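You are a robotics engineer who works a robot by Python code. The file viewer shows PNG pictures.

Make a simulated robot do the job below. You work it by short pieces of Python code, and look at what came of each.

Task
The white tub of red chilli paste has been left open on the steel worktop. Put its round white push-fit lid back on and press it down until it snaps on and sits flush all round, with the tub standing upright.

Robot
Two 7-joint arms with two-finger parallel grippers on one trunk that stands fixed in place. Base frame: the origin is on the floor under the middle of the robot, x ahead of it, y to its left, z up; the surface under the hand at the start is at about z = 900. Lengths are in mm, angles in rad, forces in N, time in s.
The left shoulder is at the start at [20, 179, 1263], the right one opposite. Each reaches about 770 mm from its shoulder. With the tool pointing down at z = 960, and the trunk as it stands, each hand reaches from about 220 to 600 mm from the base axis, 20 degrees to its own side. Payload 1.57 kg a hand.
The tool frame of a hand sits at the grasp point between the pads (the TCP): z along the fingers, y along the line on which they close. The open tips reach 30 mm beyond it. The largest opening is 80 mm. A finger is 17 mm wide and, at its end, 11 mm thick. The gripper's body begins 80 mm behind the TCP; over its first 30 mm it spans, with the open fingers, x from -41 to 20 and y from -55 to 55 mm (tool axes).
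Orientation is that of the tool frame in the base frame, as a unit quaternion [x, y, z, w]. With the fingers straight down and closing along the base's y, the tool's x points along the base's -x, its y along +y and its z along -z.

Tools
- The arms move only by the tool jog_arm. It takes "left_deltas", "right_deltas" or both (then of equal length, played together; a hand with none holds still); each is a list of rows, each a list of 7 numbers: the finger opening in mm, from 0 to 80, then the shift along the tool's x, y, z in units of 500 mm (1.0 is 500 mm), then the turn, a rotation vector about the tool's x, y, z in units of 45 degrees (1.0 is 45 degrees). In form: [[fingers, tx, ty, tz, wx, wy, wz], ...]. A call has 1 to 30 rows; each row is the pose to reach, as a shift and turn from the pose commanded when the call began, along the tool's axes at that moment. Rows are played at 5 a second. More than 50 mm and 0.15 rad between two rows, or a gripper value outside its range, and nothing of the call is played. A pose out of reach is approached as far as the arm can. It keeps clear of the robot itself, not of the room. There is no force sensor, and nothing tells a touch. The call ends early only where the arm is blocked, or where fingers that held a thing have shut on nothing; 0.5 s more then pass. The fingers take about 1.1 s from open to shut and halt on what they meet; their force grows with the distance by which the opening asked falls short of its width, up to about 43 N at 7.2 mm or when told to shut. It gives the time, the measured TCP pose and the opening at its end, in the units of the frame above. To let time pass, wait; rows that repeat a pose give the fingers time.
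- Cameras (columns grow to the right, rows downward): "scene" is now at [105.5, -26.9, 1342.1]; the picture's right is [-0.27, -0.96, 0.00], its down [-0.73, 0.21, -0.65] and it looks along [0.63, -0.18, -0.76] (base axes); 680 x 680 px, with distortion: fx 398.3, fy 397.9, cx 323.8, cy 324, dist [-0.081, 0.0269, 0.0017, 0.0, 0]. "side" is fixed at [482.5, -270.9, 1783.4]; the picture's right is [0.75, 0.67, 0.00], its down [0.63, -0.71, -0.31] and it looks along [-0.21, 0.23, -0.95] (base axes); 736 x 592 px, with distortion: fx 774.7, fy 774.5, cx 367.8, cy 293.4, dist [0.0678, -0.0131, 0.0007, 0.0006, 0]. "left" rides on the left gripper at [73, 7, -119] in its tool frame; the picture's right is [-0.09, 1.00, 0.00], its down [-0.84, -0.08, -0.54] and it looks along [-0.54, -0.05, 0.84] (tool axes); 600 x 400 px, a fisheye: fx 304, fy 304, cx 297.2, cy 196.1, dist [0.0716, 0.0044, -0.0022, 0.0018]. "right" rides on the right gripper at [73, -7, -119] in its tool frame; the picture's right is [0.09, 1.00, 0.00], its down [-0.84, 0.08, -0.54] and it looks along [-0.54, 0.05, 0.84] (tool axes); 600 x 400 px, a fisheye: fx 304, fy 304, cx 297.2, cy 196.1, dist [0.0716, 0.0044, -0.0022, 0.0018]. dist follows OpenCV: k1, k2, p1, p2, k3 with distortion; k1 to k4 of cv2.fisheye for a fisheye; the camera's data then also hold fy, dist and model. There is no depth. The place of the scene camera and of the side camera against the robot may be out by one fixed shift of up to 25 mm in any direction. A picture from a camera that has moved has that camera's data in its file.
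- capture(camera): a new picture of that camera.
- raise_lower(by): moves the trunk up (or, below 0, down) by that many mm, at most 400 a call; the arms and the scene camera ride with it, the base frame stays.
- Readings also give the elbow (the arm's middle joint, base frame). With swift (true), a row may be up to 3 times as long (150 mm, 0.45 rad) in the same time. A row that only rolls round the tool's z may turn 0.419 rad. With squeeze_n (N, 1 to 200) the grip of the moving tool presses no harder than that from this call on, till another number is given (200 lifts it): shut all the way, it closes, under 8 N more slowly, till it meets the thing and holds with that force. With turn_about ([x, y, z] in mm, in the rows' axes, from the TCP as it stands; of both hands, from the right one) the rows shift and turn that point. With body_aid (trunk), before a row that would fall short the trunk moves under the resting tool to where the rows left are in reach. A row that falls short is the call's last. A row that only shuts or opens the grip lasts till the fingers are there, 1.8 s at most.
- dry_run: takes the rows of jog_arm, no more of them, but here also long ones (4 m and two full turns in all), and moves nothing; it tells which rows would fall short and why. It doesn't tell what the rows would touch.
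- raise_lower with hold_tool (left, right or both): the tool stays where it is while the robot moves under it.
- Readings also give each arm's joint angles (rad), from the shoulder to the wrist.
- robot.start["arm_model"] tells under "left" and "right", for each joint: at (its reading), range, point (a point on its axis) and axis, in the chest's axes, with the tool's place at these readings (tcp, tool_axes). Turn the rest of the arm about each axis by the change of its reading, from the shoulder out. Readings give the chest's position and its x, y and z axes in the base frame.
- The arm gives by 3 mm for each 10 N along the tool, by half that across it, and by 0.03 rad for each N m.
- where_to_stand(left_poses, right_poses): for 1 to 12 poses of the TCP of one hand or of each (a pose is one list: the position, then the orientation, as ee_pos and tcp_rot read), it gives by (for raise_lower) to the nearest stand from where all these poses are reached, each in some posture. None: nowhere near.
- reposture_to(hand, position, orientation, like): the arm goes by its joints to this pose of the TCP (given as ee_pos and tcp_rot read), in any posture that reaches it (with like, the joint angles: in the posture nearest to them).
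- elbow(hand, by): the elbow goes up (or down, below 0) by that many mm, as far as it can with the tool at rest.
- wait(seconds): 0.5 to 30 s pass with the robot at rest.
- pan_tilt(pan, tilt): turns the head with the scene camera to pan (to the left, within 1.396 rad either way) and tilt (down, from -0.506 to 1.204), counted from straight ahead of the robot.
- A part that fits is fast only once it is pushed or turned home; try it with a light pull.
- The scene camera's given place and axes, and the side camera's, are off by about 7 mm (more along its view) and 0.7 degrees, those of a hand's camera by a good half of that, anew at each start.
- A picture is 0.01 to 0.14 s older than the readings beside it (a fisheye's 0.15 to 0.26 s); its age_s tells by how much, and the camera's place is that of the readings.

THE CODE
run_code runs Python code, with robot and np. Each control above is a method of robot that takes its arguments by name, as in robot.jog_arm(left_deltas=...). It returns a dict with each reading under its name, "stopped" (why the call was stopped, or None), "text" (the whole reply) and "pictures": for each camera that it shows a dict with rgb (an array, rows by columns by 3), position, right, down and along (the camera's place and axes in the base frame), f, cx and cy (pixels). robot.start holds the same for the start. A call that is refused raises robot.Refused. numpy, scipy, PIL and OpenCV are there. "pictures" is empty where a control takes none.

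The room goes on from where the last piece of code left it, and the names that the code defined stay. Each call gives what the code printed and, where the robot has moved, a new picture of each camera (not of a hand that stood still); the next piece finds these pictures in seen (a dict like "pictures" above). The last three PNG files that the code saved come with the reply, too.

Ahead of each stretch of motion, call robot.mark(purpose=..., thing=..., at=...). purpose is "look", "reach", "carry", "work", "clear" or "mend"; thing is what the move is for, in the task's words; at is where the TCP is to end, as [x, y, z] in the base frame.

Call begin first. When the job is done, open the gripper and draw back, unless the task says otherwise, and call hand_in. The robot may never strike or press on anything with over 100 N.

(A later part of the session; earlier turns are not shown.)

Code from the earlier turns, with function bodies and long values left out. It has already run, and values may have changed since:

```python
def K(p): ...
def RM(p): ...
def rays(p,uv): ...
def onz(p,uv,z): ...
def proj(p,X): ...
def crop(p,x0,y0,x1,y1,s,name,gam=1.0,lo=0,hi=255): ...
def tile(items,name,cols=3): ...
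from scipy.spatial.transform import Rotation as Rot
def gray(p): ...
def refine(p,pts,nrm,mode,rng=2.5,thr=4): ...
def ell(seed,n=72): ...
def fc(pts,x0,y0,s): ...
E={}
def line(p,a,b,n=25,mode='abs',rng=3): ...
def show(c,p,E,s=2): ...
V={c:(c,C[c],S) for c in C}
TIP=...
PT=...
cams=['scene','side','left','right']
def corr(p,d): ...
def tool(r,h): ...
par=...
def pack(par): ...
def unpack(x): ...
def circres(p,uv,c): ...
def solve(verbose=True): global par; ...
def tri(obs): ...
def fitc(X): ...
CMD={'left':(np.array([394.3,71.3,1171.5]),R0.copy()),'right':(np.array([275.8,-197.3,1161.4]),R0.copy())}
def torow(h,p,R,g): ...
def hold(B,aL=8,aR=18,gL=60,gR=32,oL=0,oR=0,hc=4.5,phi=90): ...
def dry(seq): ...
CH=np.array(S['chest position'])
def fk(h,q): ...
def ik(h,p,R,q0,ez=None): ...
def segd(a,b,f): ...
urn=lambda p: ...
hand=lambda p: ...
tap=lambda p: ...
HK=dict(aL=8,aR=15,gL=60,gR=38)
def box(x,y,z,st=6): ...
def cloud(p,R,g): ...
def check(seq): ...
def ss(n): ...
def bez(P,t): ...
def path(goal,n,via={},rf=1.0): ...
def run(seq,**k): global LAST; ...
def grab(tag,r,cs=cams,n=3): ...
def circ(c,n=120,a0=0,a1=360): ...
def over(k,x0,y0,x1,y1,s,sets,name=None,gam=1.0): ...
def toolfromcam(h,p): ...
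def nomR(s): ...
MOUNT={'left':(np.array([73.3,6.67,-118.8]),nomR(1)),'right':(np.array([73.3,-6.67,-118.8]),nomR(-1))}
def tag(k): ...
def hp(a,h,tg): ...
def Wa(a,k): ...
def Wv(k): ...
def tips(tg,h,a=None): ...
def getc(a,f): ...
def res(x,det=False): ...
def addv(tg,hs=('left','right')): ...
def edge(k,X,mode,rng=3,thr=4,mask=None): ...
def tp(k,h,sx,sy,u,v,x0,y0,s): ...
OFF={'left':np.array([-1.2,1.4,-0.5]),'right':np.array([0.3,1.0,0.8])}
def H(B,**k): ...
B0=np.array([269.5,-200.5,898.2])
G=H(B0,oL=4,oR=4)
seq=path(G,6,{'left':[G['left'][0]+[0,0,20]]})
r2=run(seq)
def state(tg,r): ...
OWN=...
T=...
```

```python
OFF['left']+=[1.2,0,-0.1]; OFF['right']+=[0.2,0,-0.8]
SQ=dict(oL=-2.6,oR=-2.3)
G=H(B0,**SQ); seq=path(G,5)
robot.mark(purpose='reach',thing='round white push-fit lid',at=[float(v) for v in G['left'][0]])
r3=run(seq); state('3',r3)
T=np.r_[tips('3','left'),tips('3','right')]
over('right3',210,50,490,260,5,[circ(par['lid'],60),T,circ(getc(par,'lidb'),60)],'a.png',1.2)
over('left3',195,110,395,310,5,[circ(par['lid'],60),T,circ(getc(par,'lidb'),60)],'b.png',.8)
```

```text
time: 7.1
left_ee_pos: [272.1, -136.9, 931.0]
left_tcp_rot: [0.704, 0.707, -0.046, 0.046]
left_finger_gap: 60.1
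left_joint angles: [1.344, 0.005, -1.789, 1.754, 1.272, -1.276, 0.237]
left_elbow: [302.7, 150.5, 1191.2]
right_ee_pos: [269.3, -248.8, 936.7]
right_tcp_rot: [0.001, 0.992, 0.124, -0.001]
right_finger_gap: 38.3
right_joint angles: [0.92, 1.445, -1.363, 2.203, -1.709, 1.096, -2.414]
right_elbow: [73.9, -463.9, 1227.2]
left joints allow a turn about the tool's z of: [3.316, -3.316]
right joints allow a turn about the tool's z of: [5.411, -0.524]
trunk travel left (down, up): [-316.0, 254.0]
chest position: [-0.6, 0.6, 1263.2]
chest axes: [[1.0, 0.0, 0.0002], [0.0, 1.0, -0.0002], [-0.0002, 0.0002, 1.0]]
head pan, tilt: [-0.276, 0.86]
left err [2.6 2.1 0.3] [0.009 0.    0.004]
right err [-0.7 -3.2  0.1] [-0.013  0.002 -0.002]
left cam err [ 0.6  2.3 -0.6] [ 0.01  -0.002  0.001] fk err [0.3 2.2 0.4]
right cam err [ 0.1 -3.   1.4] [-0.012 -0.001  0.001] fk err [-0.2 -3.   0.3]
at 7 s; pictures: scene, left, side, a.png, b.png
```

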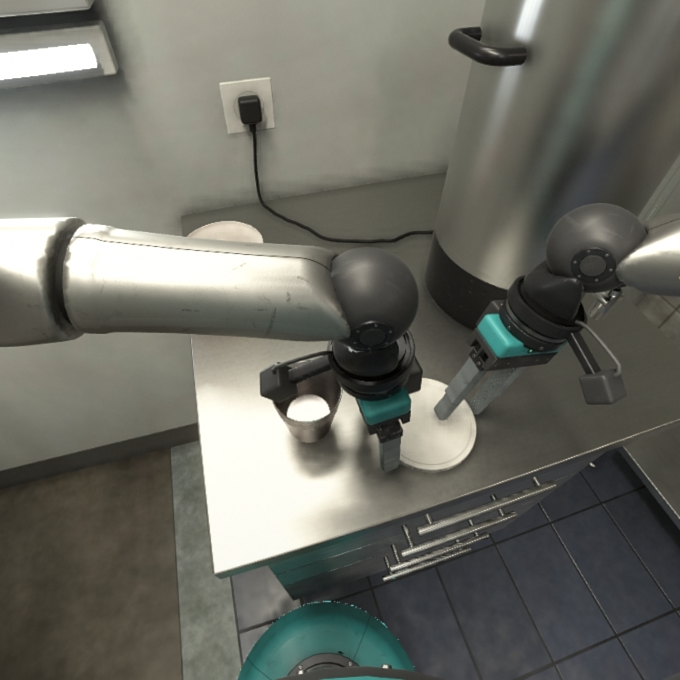

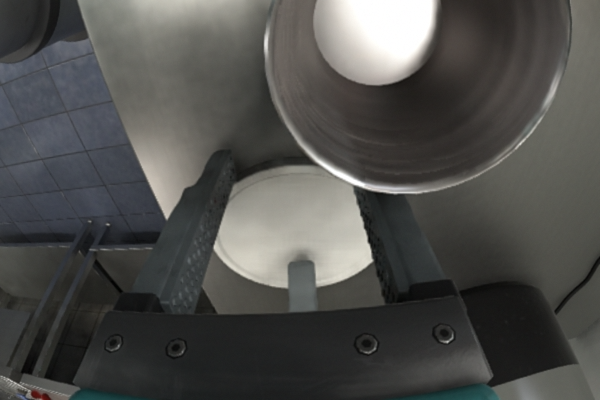

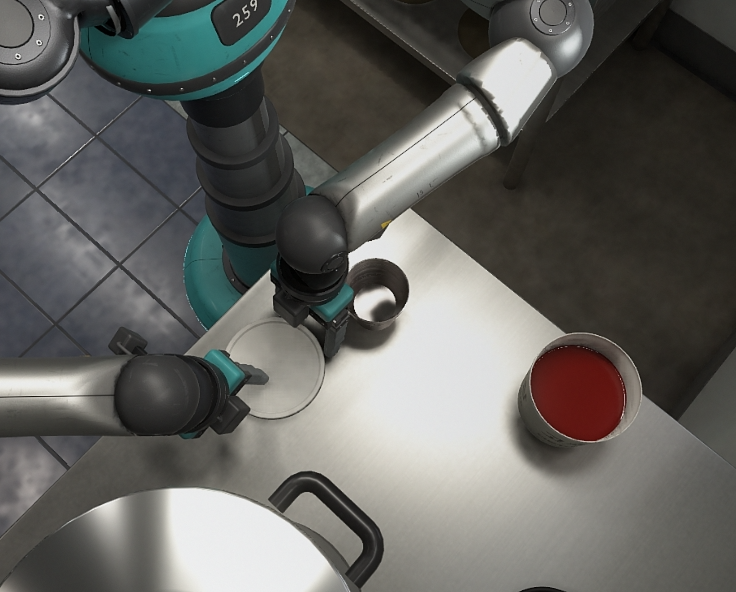

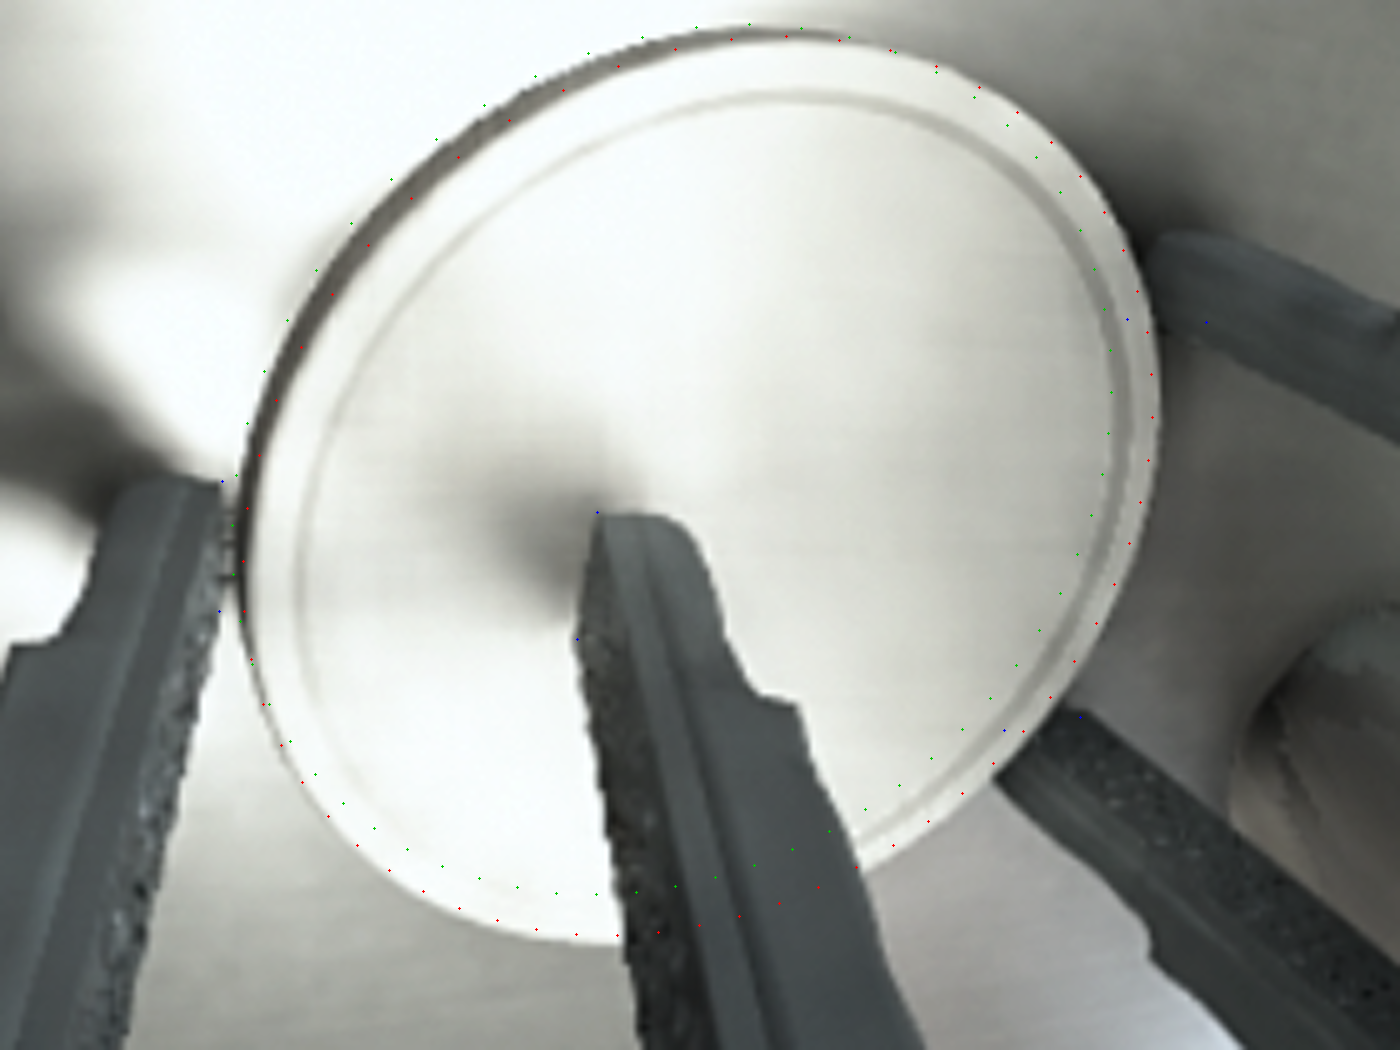

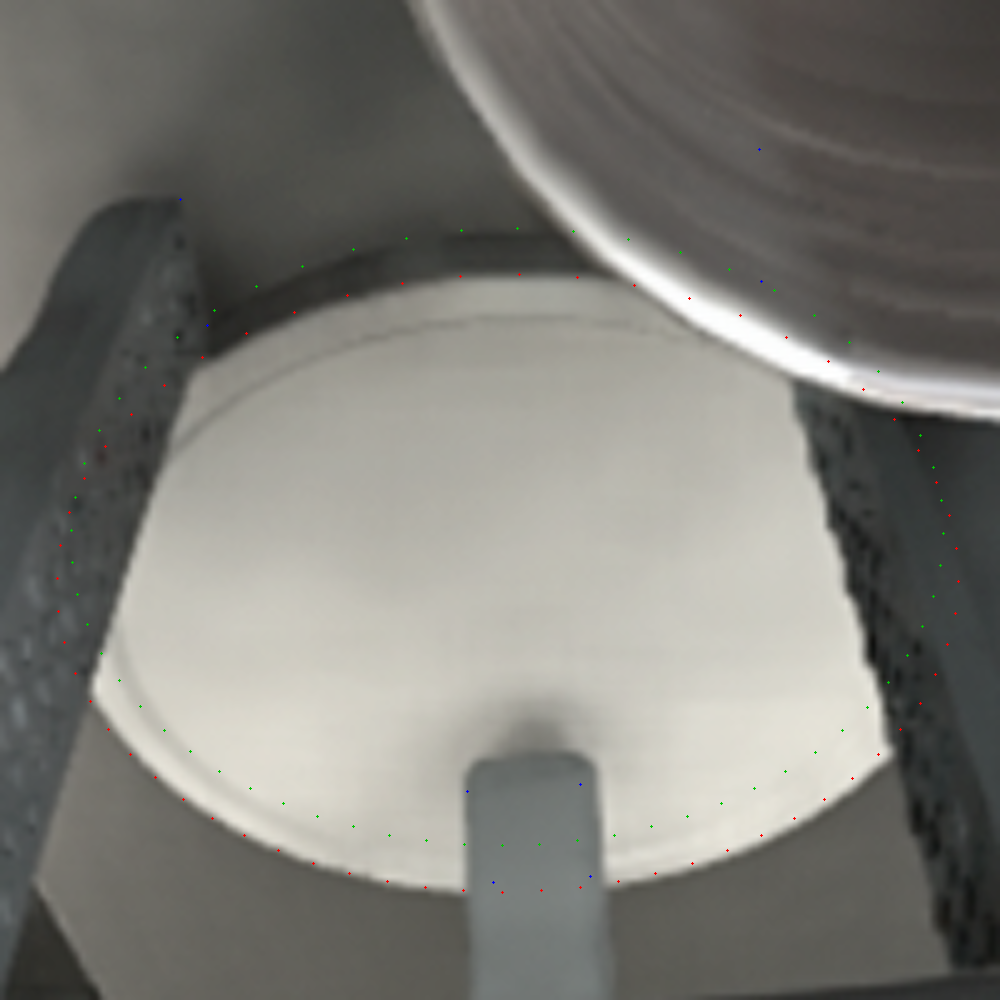

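```python
B1=np.array([272,-198,995.])
seq=[H(bez([B0,B0+[0,0,50],B1],t),**SQ) for t in ss(12)]
print(check(seq))
robot.mark(purpose='carry',thing='round white push-fit lid',at=[float(v) for v in seq[-1]['left'][0]])
r4=run(seq); state('4',r4)
T=np.r_[tips('4','left'),tips('4','right')]; L=par['lid']+np.r_[B1-B0,0]
over('right4',210,50,490,260,5,[circ(L,60),T,circ(L-[0,0,8.8,0],60)],'a.png',1.2)
over('left4',195,110,395,310,5,[circ(L,60),T,circ(L-[0,0,8.8,0],60)],'b.png',.8)
```

```text
{'hh': np.float64(30.375833356968116), 'cup': np.float64(17.431747585782404), 'tub': np.float64(181.42756049952763), 'z': np.float64(901.042887106562), 'left': (np.float64(12.0), 0.0), 'right': (np.float64(12.0), 0.0)}
time: 9.8
left_ee_pos: [272.7, -134.6, 1027.9]
left_tcp_rot: [0.704, 0.707, -0.043, 0.046]
left_finger_gap: 60.5
left_joint angles: [1.518, 0.028, -1.62, 1.847, 1.471, -1.414, 0.257]
left_elbow: [310.4, 157.5, 1246.9]
right_ee_pos: [273.0, -246.0, 1031.9]
right_tcp_rot: [0.001, 0.992, 0.124, -0.001]
right_finger_gap: 38.5
right_joint angles: [1.086, 1.508, -1.178, 2.3, -1.475, 1.346, -2.375]
right_elbow: [63.4, -467.9, 1253.7]
left joints allow a turn about the tool's z of: [3.142, -2.967]
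right joints allow a turn about the tool's z of: [5.236, -0.524]
trunk travel left (down, up): [-316.0, 254.0]
chest position: [-0.3, 0.4, 1263.2]
chest axes: [[1.0, 0.0, 0.0], [0.0, 1.0, 0.0], [0.0, 0.0, 1.0]]
head pan, tilt: [-0.276, 0.86]
left err [0.7 1.9 0.4] [ 0.014 -0.004  0.004]
right err [ 0.5 -2.9 -1.5] [-0.013  0.002 -0.002]
left cam err [ 2.2  2.8 -1.3] [ 0.014 -0.003  0.002] fk err [ 0.5  2.2 -0.5]
right cam err [ 1.2 -2.9 -0.6] [-0.012 -0.001  0.   ] fk err [ 1.  -2.5 -0.1]
at 10 s; pictures: scene, right, left, side, a.png, b.png
```

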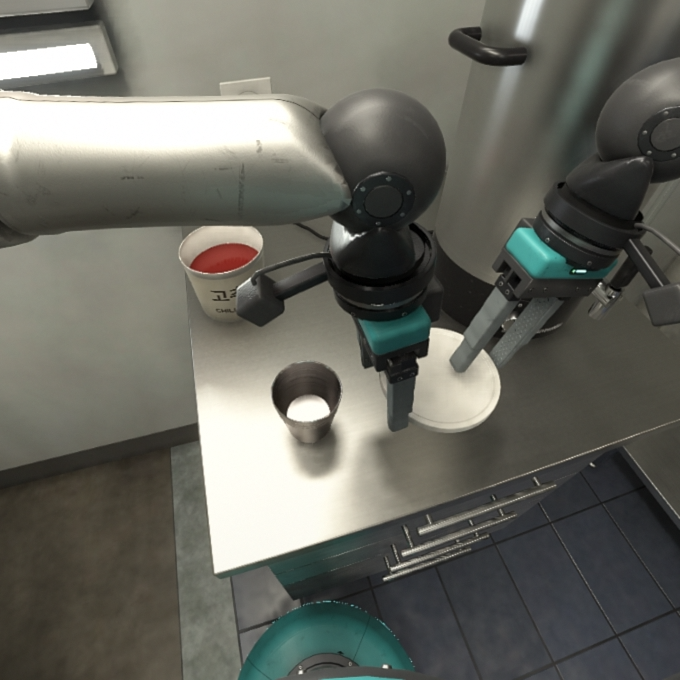

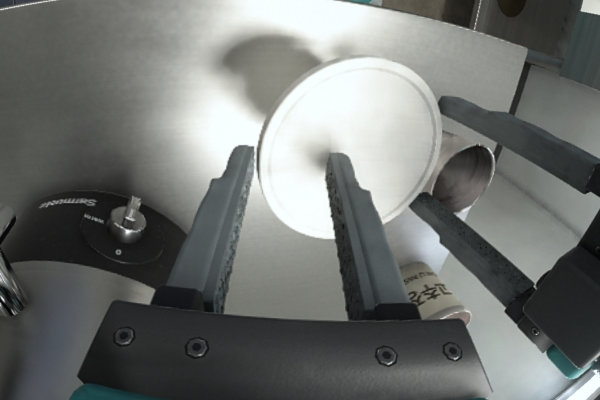

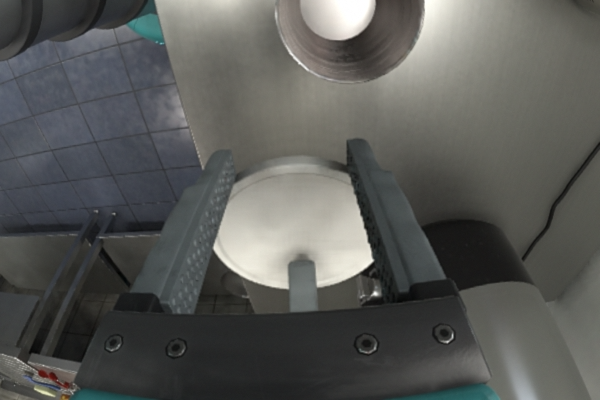

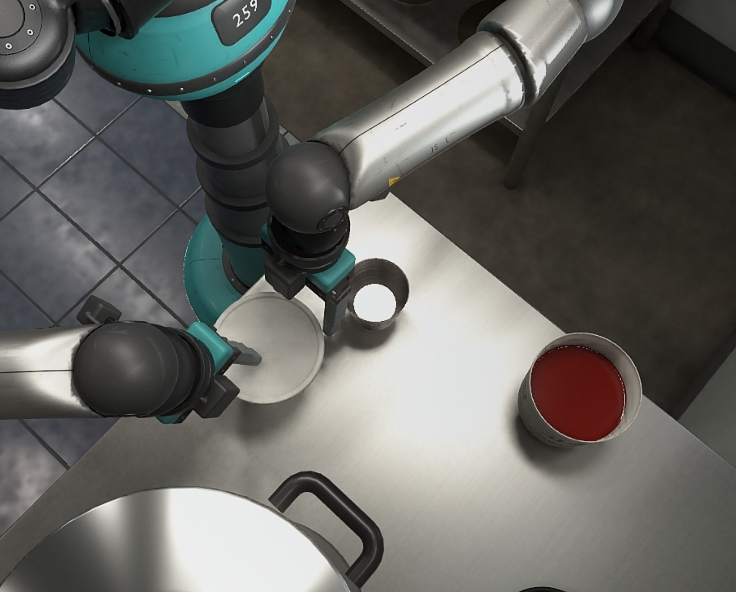

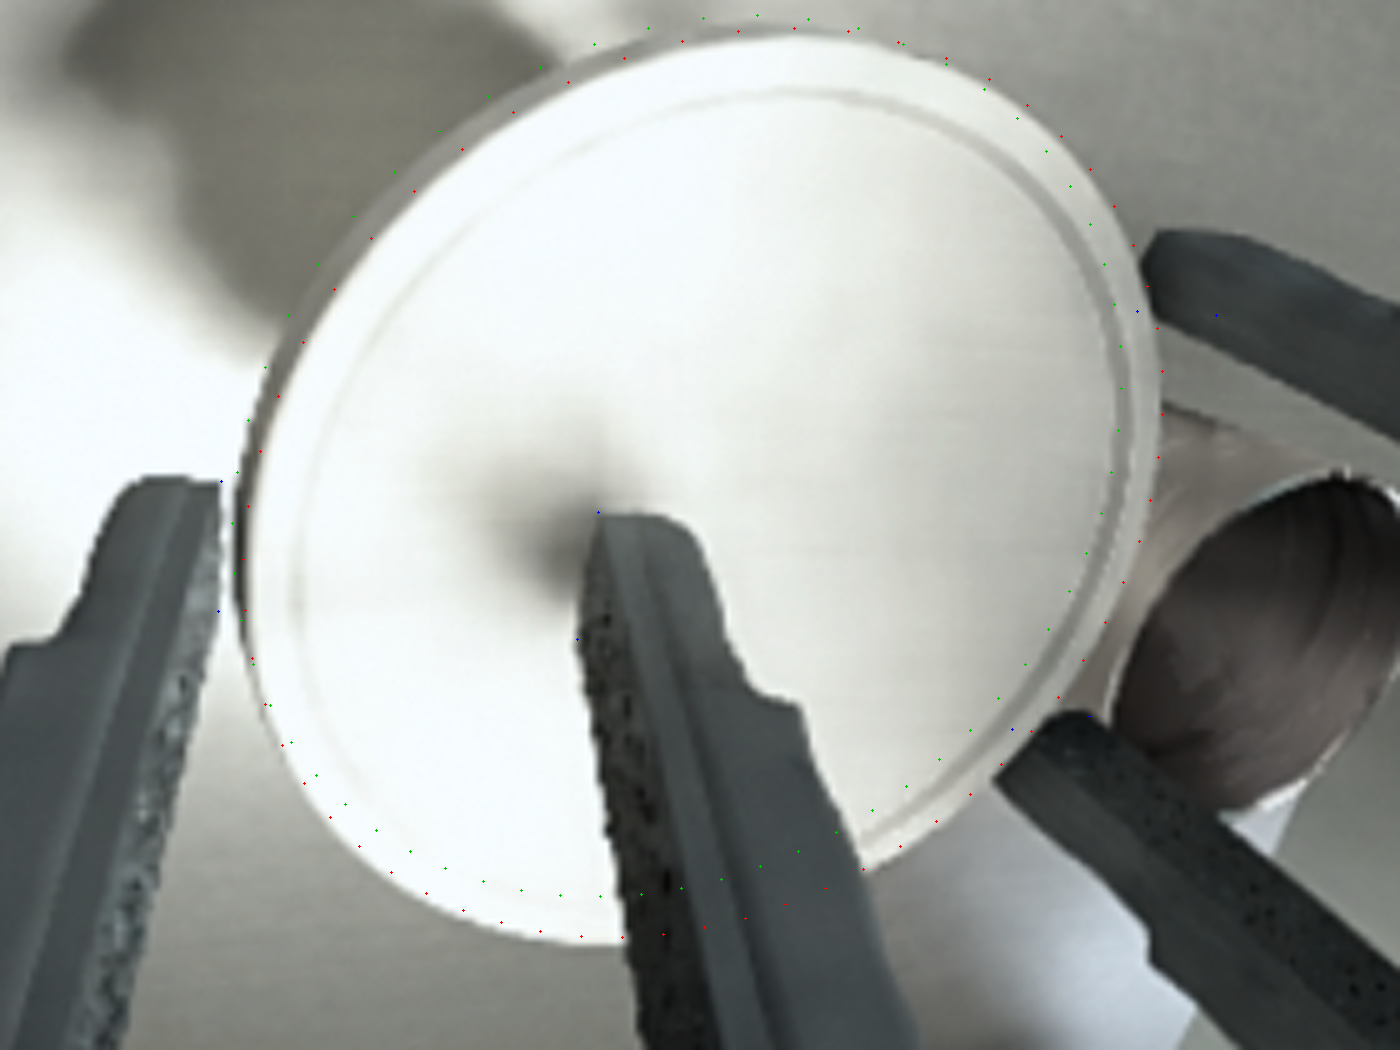

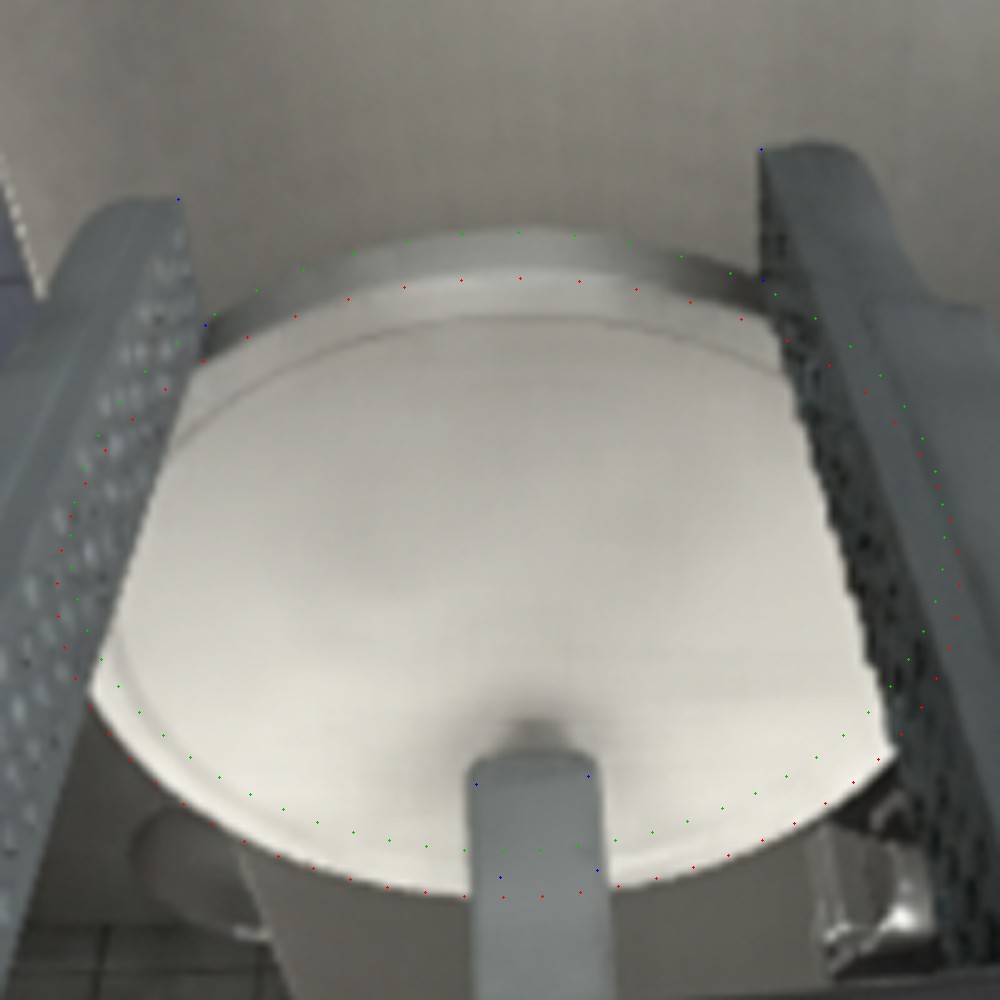

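```python
print('handle',tri([(Wv('scene4'),(478,52)),(Wv('side4'),(305,481))]),tri([(Wv('scene4'),(457,39)),(Wv('side4'),(373,545))]))
B2=np.array([540.2,-11.4,1024.])
seq=[H(bez([B1,[285,-70,1035],[350,20,1035],B2],t),**SQ) for t in ss(30)]
print(check(seq))
q=np.array(r4['right_joint angles'])
for s in seq[1::2]:
    p,R,g=s['right']; q=ik('right',p,R,q); pts=fk('right',q)[2]
    print(p.round(),q.round(2),pts[3].round(),[round(segd(pts[3],pts[5],f)) for f in (urn,hand,tap)])
print(dry(seq)['text'])
```

```text
handle (array([ 425.842, -265.717, 1236.108]), [array([7.2, 0.3]), array([ 8.5, -2.2])]) (array([ 483.308, -270.921, 1232.417]), [array([-0.9, -0.1]), array([-1.3,  0.4])])
{'hh': np.float64(30.375833356968116), 'cup': np.float64(29.81036348568325), 'tub': np.float64(27.94647023324192), 'z': np.float64(996.266370751214), 'left': (np.float64(17.7), 0.0), 'right': (np.float64(17.7), 0.0)}
[ 273. -238. 1035.] [ 1.09  1.5  -1.18  2.31 -1.47  1.34 -2.36] [  67. -467. 1251.] [100, 146, 177]
[ 275. -225. 1039.] [ 1.1   1.45 -1.17  2.33 -1.48  1.36 -2.3 ] [  79. -465. 1246.] [106, 143, 182]
[ 278. -205. 1045.] [ 1.13  1.38 -1.16  2.34 -1.49  1.4  -2.21] [  98. -460. 1239.] [116, 139, 185]
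[ 285. -180. 1051.] [ 1.16  1.28 -1.16  2.34 -1.51  1.44 -2.11] [ 124. -450. 1231.] [125, 136, 183]
[ 294. -153. 1057.] [ 1.2   1.16 -1.16  2.32 -1.52  1.48 -2.01] [ 154. -435. 1223.] [126, 136, 173]
[ 309. -126. 1062.] [ 1.23  1.03 -1.18  2.27 -1.54  1.51 -1.94] [ 185. -416. 1217.] [120, 136, 157]
[ 328. -101. 1066.] [ 1.27  0.91 -1.19  2.18 -1.56  1.54 -1.91] [ 212. -393. 1214.] [108, 128, 142]
[ 353.  -80. 1068.] [ 1.29  0.81 -1.21  2.06 -1.58  1.55 -1.92] [ 235. -371. 1213.] [98, 115, 135]
[ 383.  -65. 1069.] [ 1.32  0.71 -1.22  1.92 -1.59  1.56 -1.97] [ 253. -349. 1213.] [90, 101, 138]
[ 417.  -55. 1068.] [ 1.34  0.62 -1.23  1.75 -1.6   1.57 -2.05] [ 267. -327. 1215.] [85, 87, 146]
[ 452.  -51. 1067.] [ 1.36  0.54 -1.24  1.56 -1.61  1.57 -2.16] [ 279. -306. 1218.] [85, 76, 160]
[ 485.  -51. 1065.] [ 1.39  0.46 -1.25  1.36 -1.61  1.57 -2.28] [ 289. -285. 1222.] [89, 69, 176]
[ 514.  -53. 1064.] [ 1.41  0.39 -1.25  1.16 -1.62  1.57 -2.4 ] [ 297. -264. 1228.] [95, 68, 195]
[ 533.  -55. 1063.] [ 1.43  0.33 -1.26  1.   -1.62  1.56 -2.49] [ 303. -246. 1232.] [103, 71, 212]
[ 541.  -57. 1062.] [ 1.44  0.3  -1.26  0.94 -1.62  1.56 -2.53] [ 305. -239. 1235.] [107, 73, 219]
every row is in reach
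at 10 s; pictures: scene, side
```

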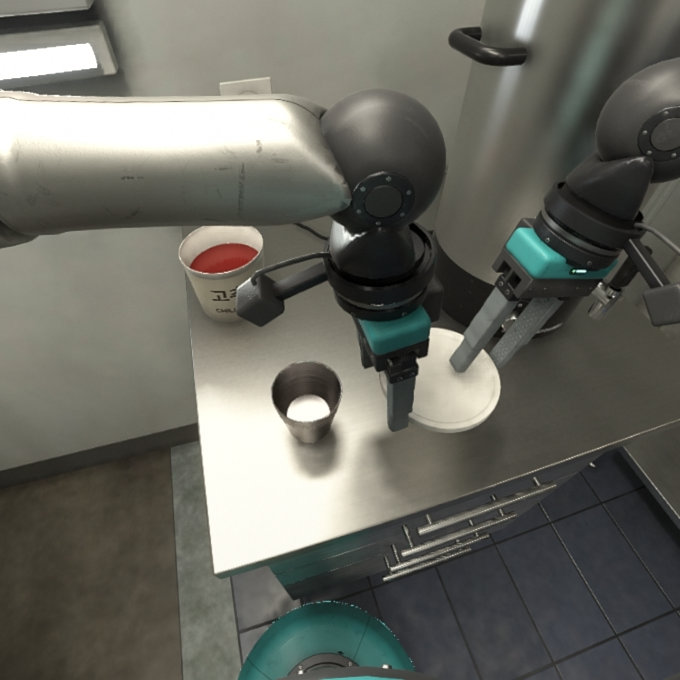

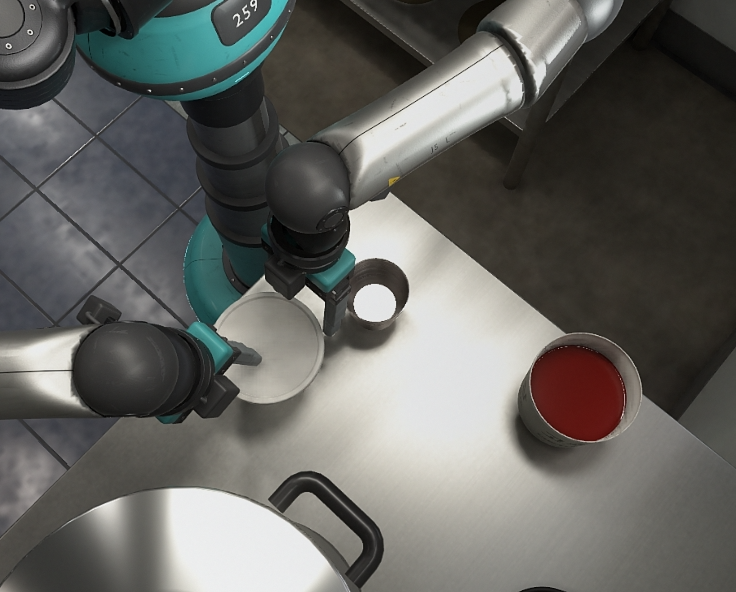

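```python
robot.mark(purpose='carry',thing='round white push-fit lid',at=[float(v) for v in seq[-1]['left'][0]])
r5=run(seq); state('5',r5)
L=par['lid']+np.r_[B2-B0,0]
sets=[circ(L,60),circ(par['tub'],60),circ(L-[0,0,8.8,0],60)]
over('right5',210,35,490,260,5,sets,'a.png',1.0)
over('left5',195,90,395,310,5,sets,'b.png',.8)
over('scene5',150,175,300,330,7,sets,'c.png',.8)
```

```text
time: 16.3
left_ee_pos: [540.3, 53.1, 1057.1]
left_tcp_rot: [0.705, 0.706, -0.047, 0.048]
left_finger_gap: 60.5
left_joint angles: [1.546, 0.241, -1.503, 0.897, 1.616, -1.522, -0.916]
left_elbow: [311.2, 221.0, 1257.5]
right_ee_pos: [539.8, -59.2, 1062.4]
right_tcp_rot: [0.001, 0.992, 0.127, 0.0]
right_finger_gap: 38.2
right_joint angles: [1.44, 0.3, -1.262, 0.937, -1.623, 1.566, -2.529]
right_elbow: [302.6, -238.8, 1237.0]
left joints allow a turn about the tool's z of: [2.094, -3.84]
right joints allow a turn about the tool's z of: [5.585, -0.349]
trunk travel left (down, up): [-316.0, 254.0]
chest position: [-0.2, 0.3, 1263.9]
chest axes: [[1.0, 0.0, 0.0], [0.0, 1.0, 0.0001], [0.0, -0.0001, 1.0]]
head pan, tilt: [-0.276, 0.86]
left err [0.1 3.  0.6] [ 0.005 -0.001  0.002]
right err [-0.9 -2.7  0. ] [-0.007  0.    -0.002]
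left cam err [-0.6  2.7 -1. ] [ 0.006 -0.002  0.001] fk err [0.1 2.9 1.2]
right cam err [-0.  -3.1 -1.4] [-0.007 -0.002  0.   ] fk err [-0.3 -1.7 -0.3]
at 16 s; pictures: scene, right, left, side, a.png, b.png, c.png
```

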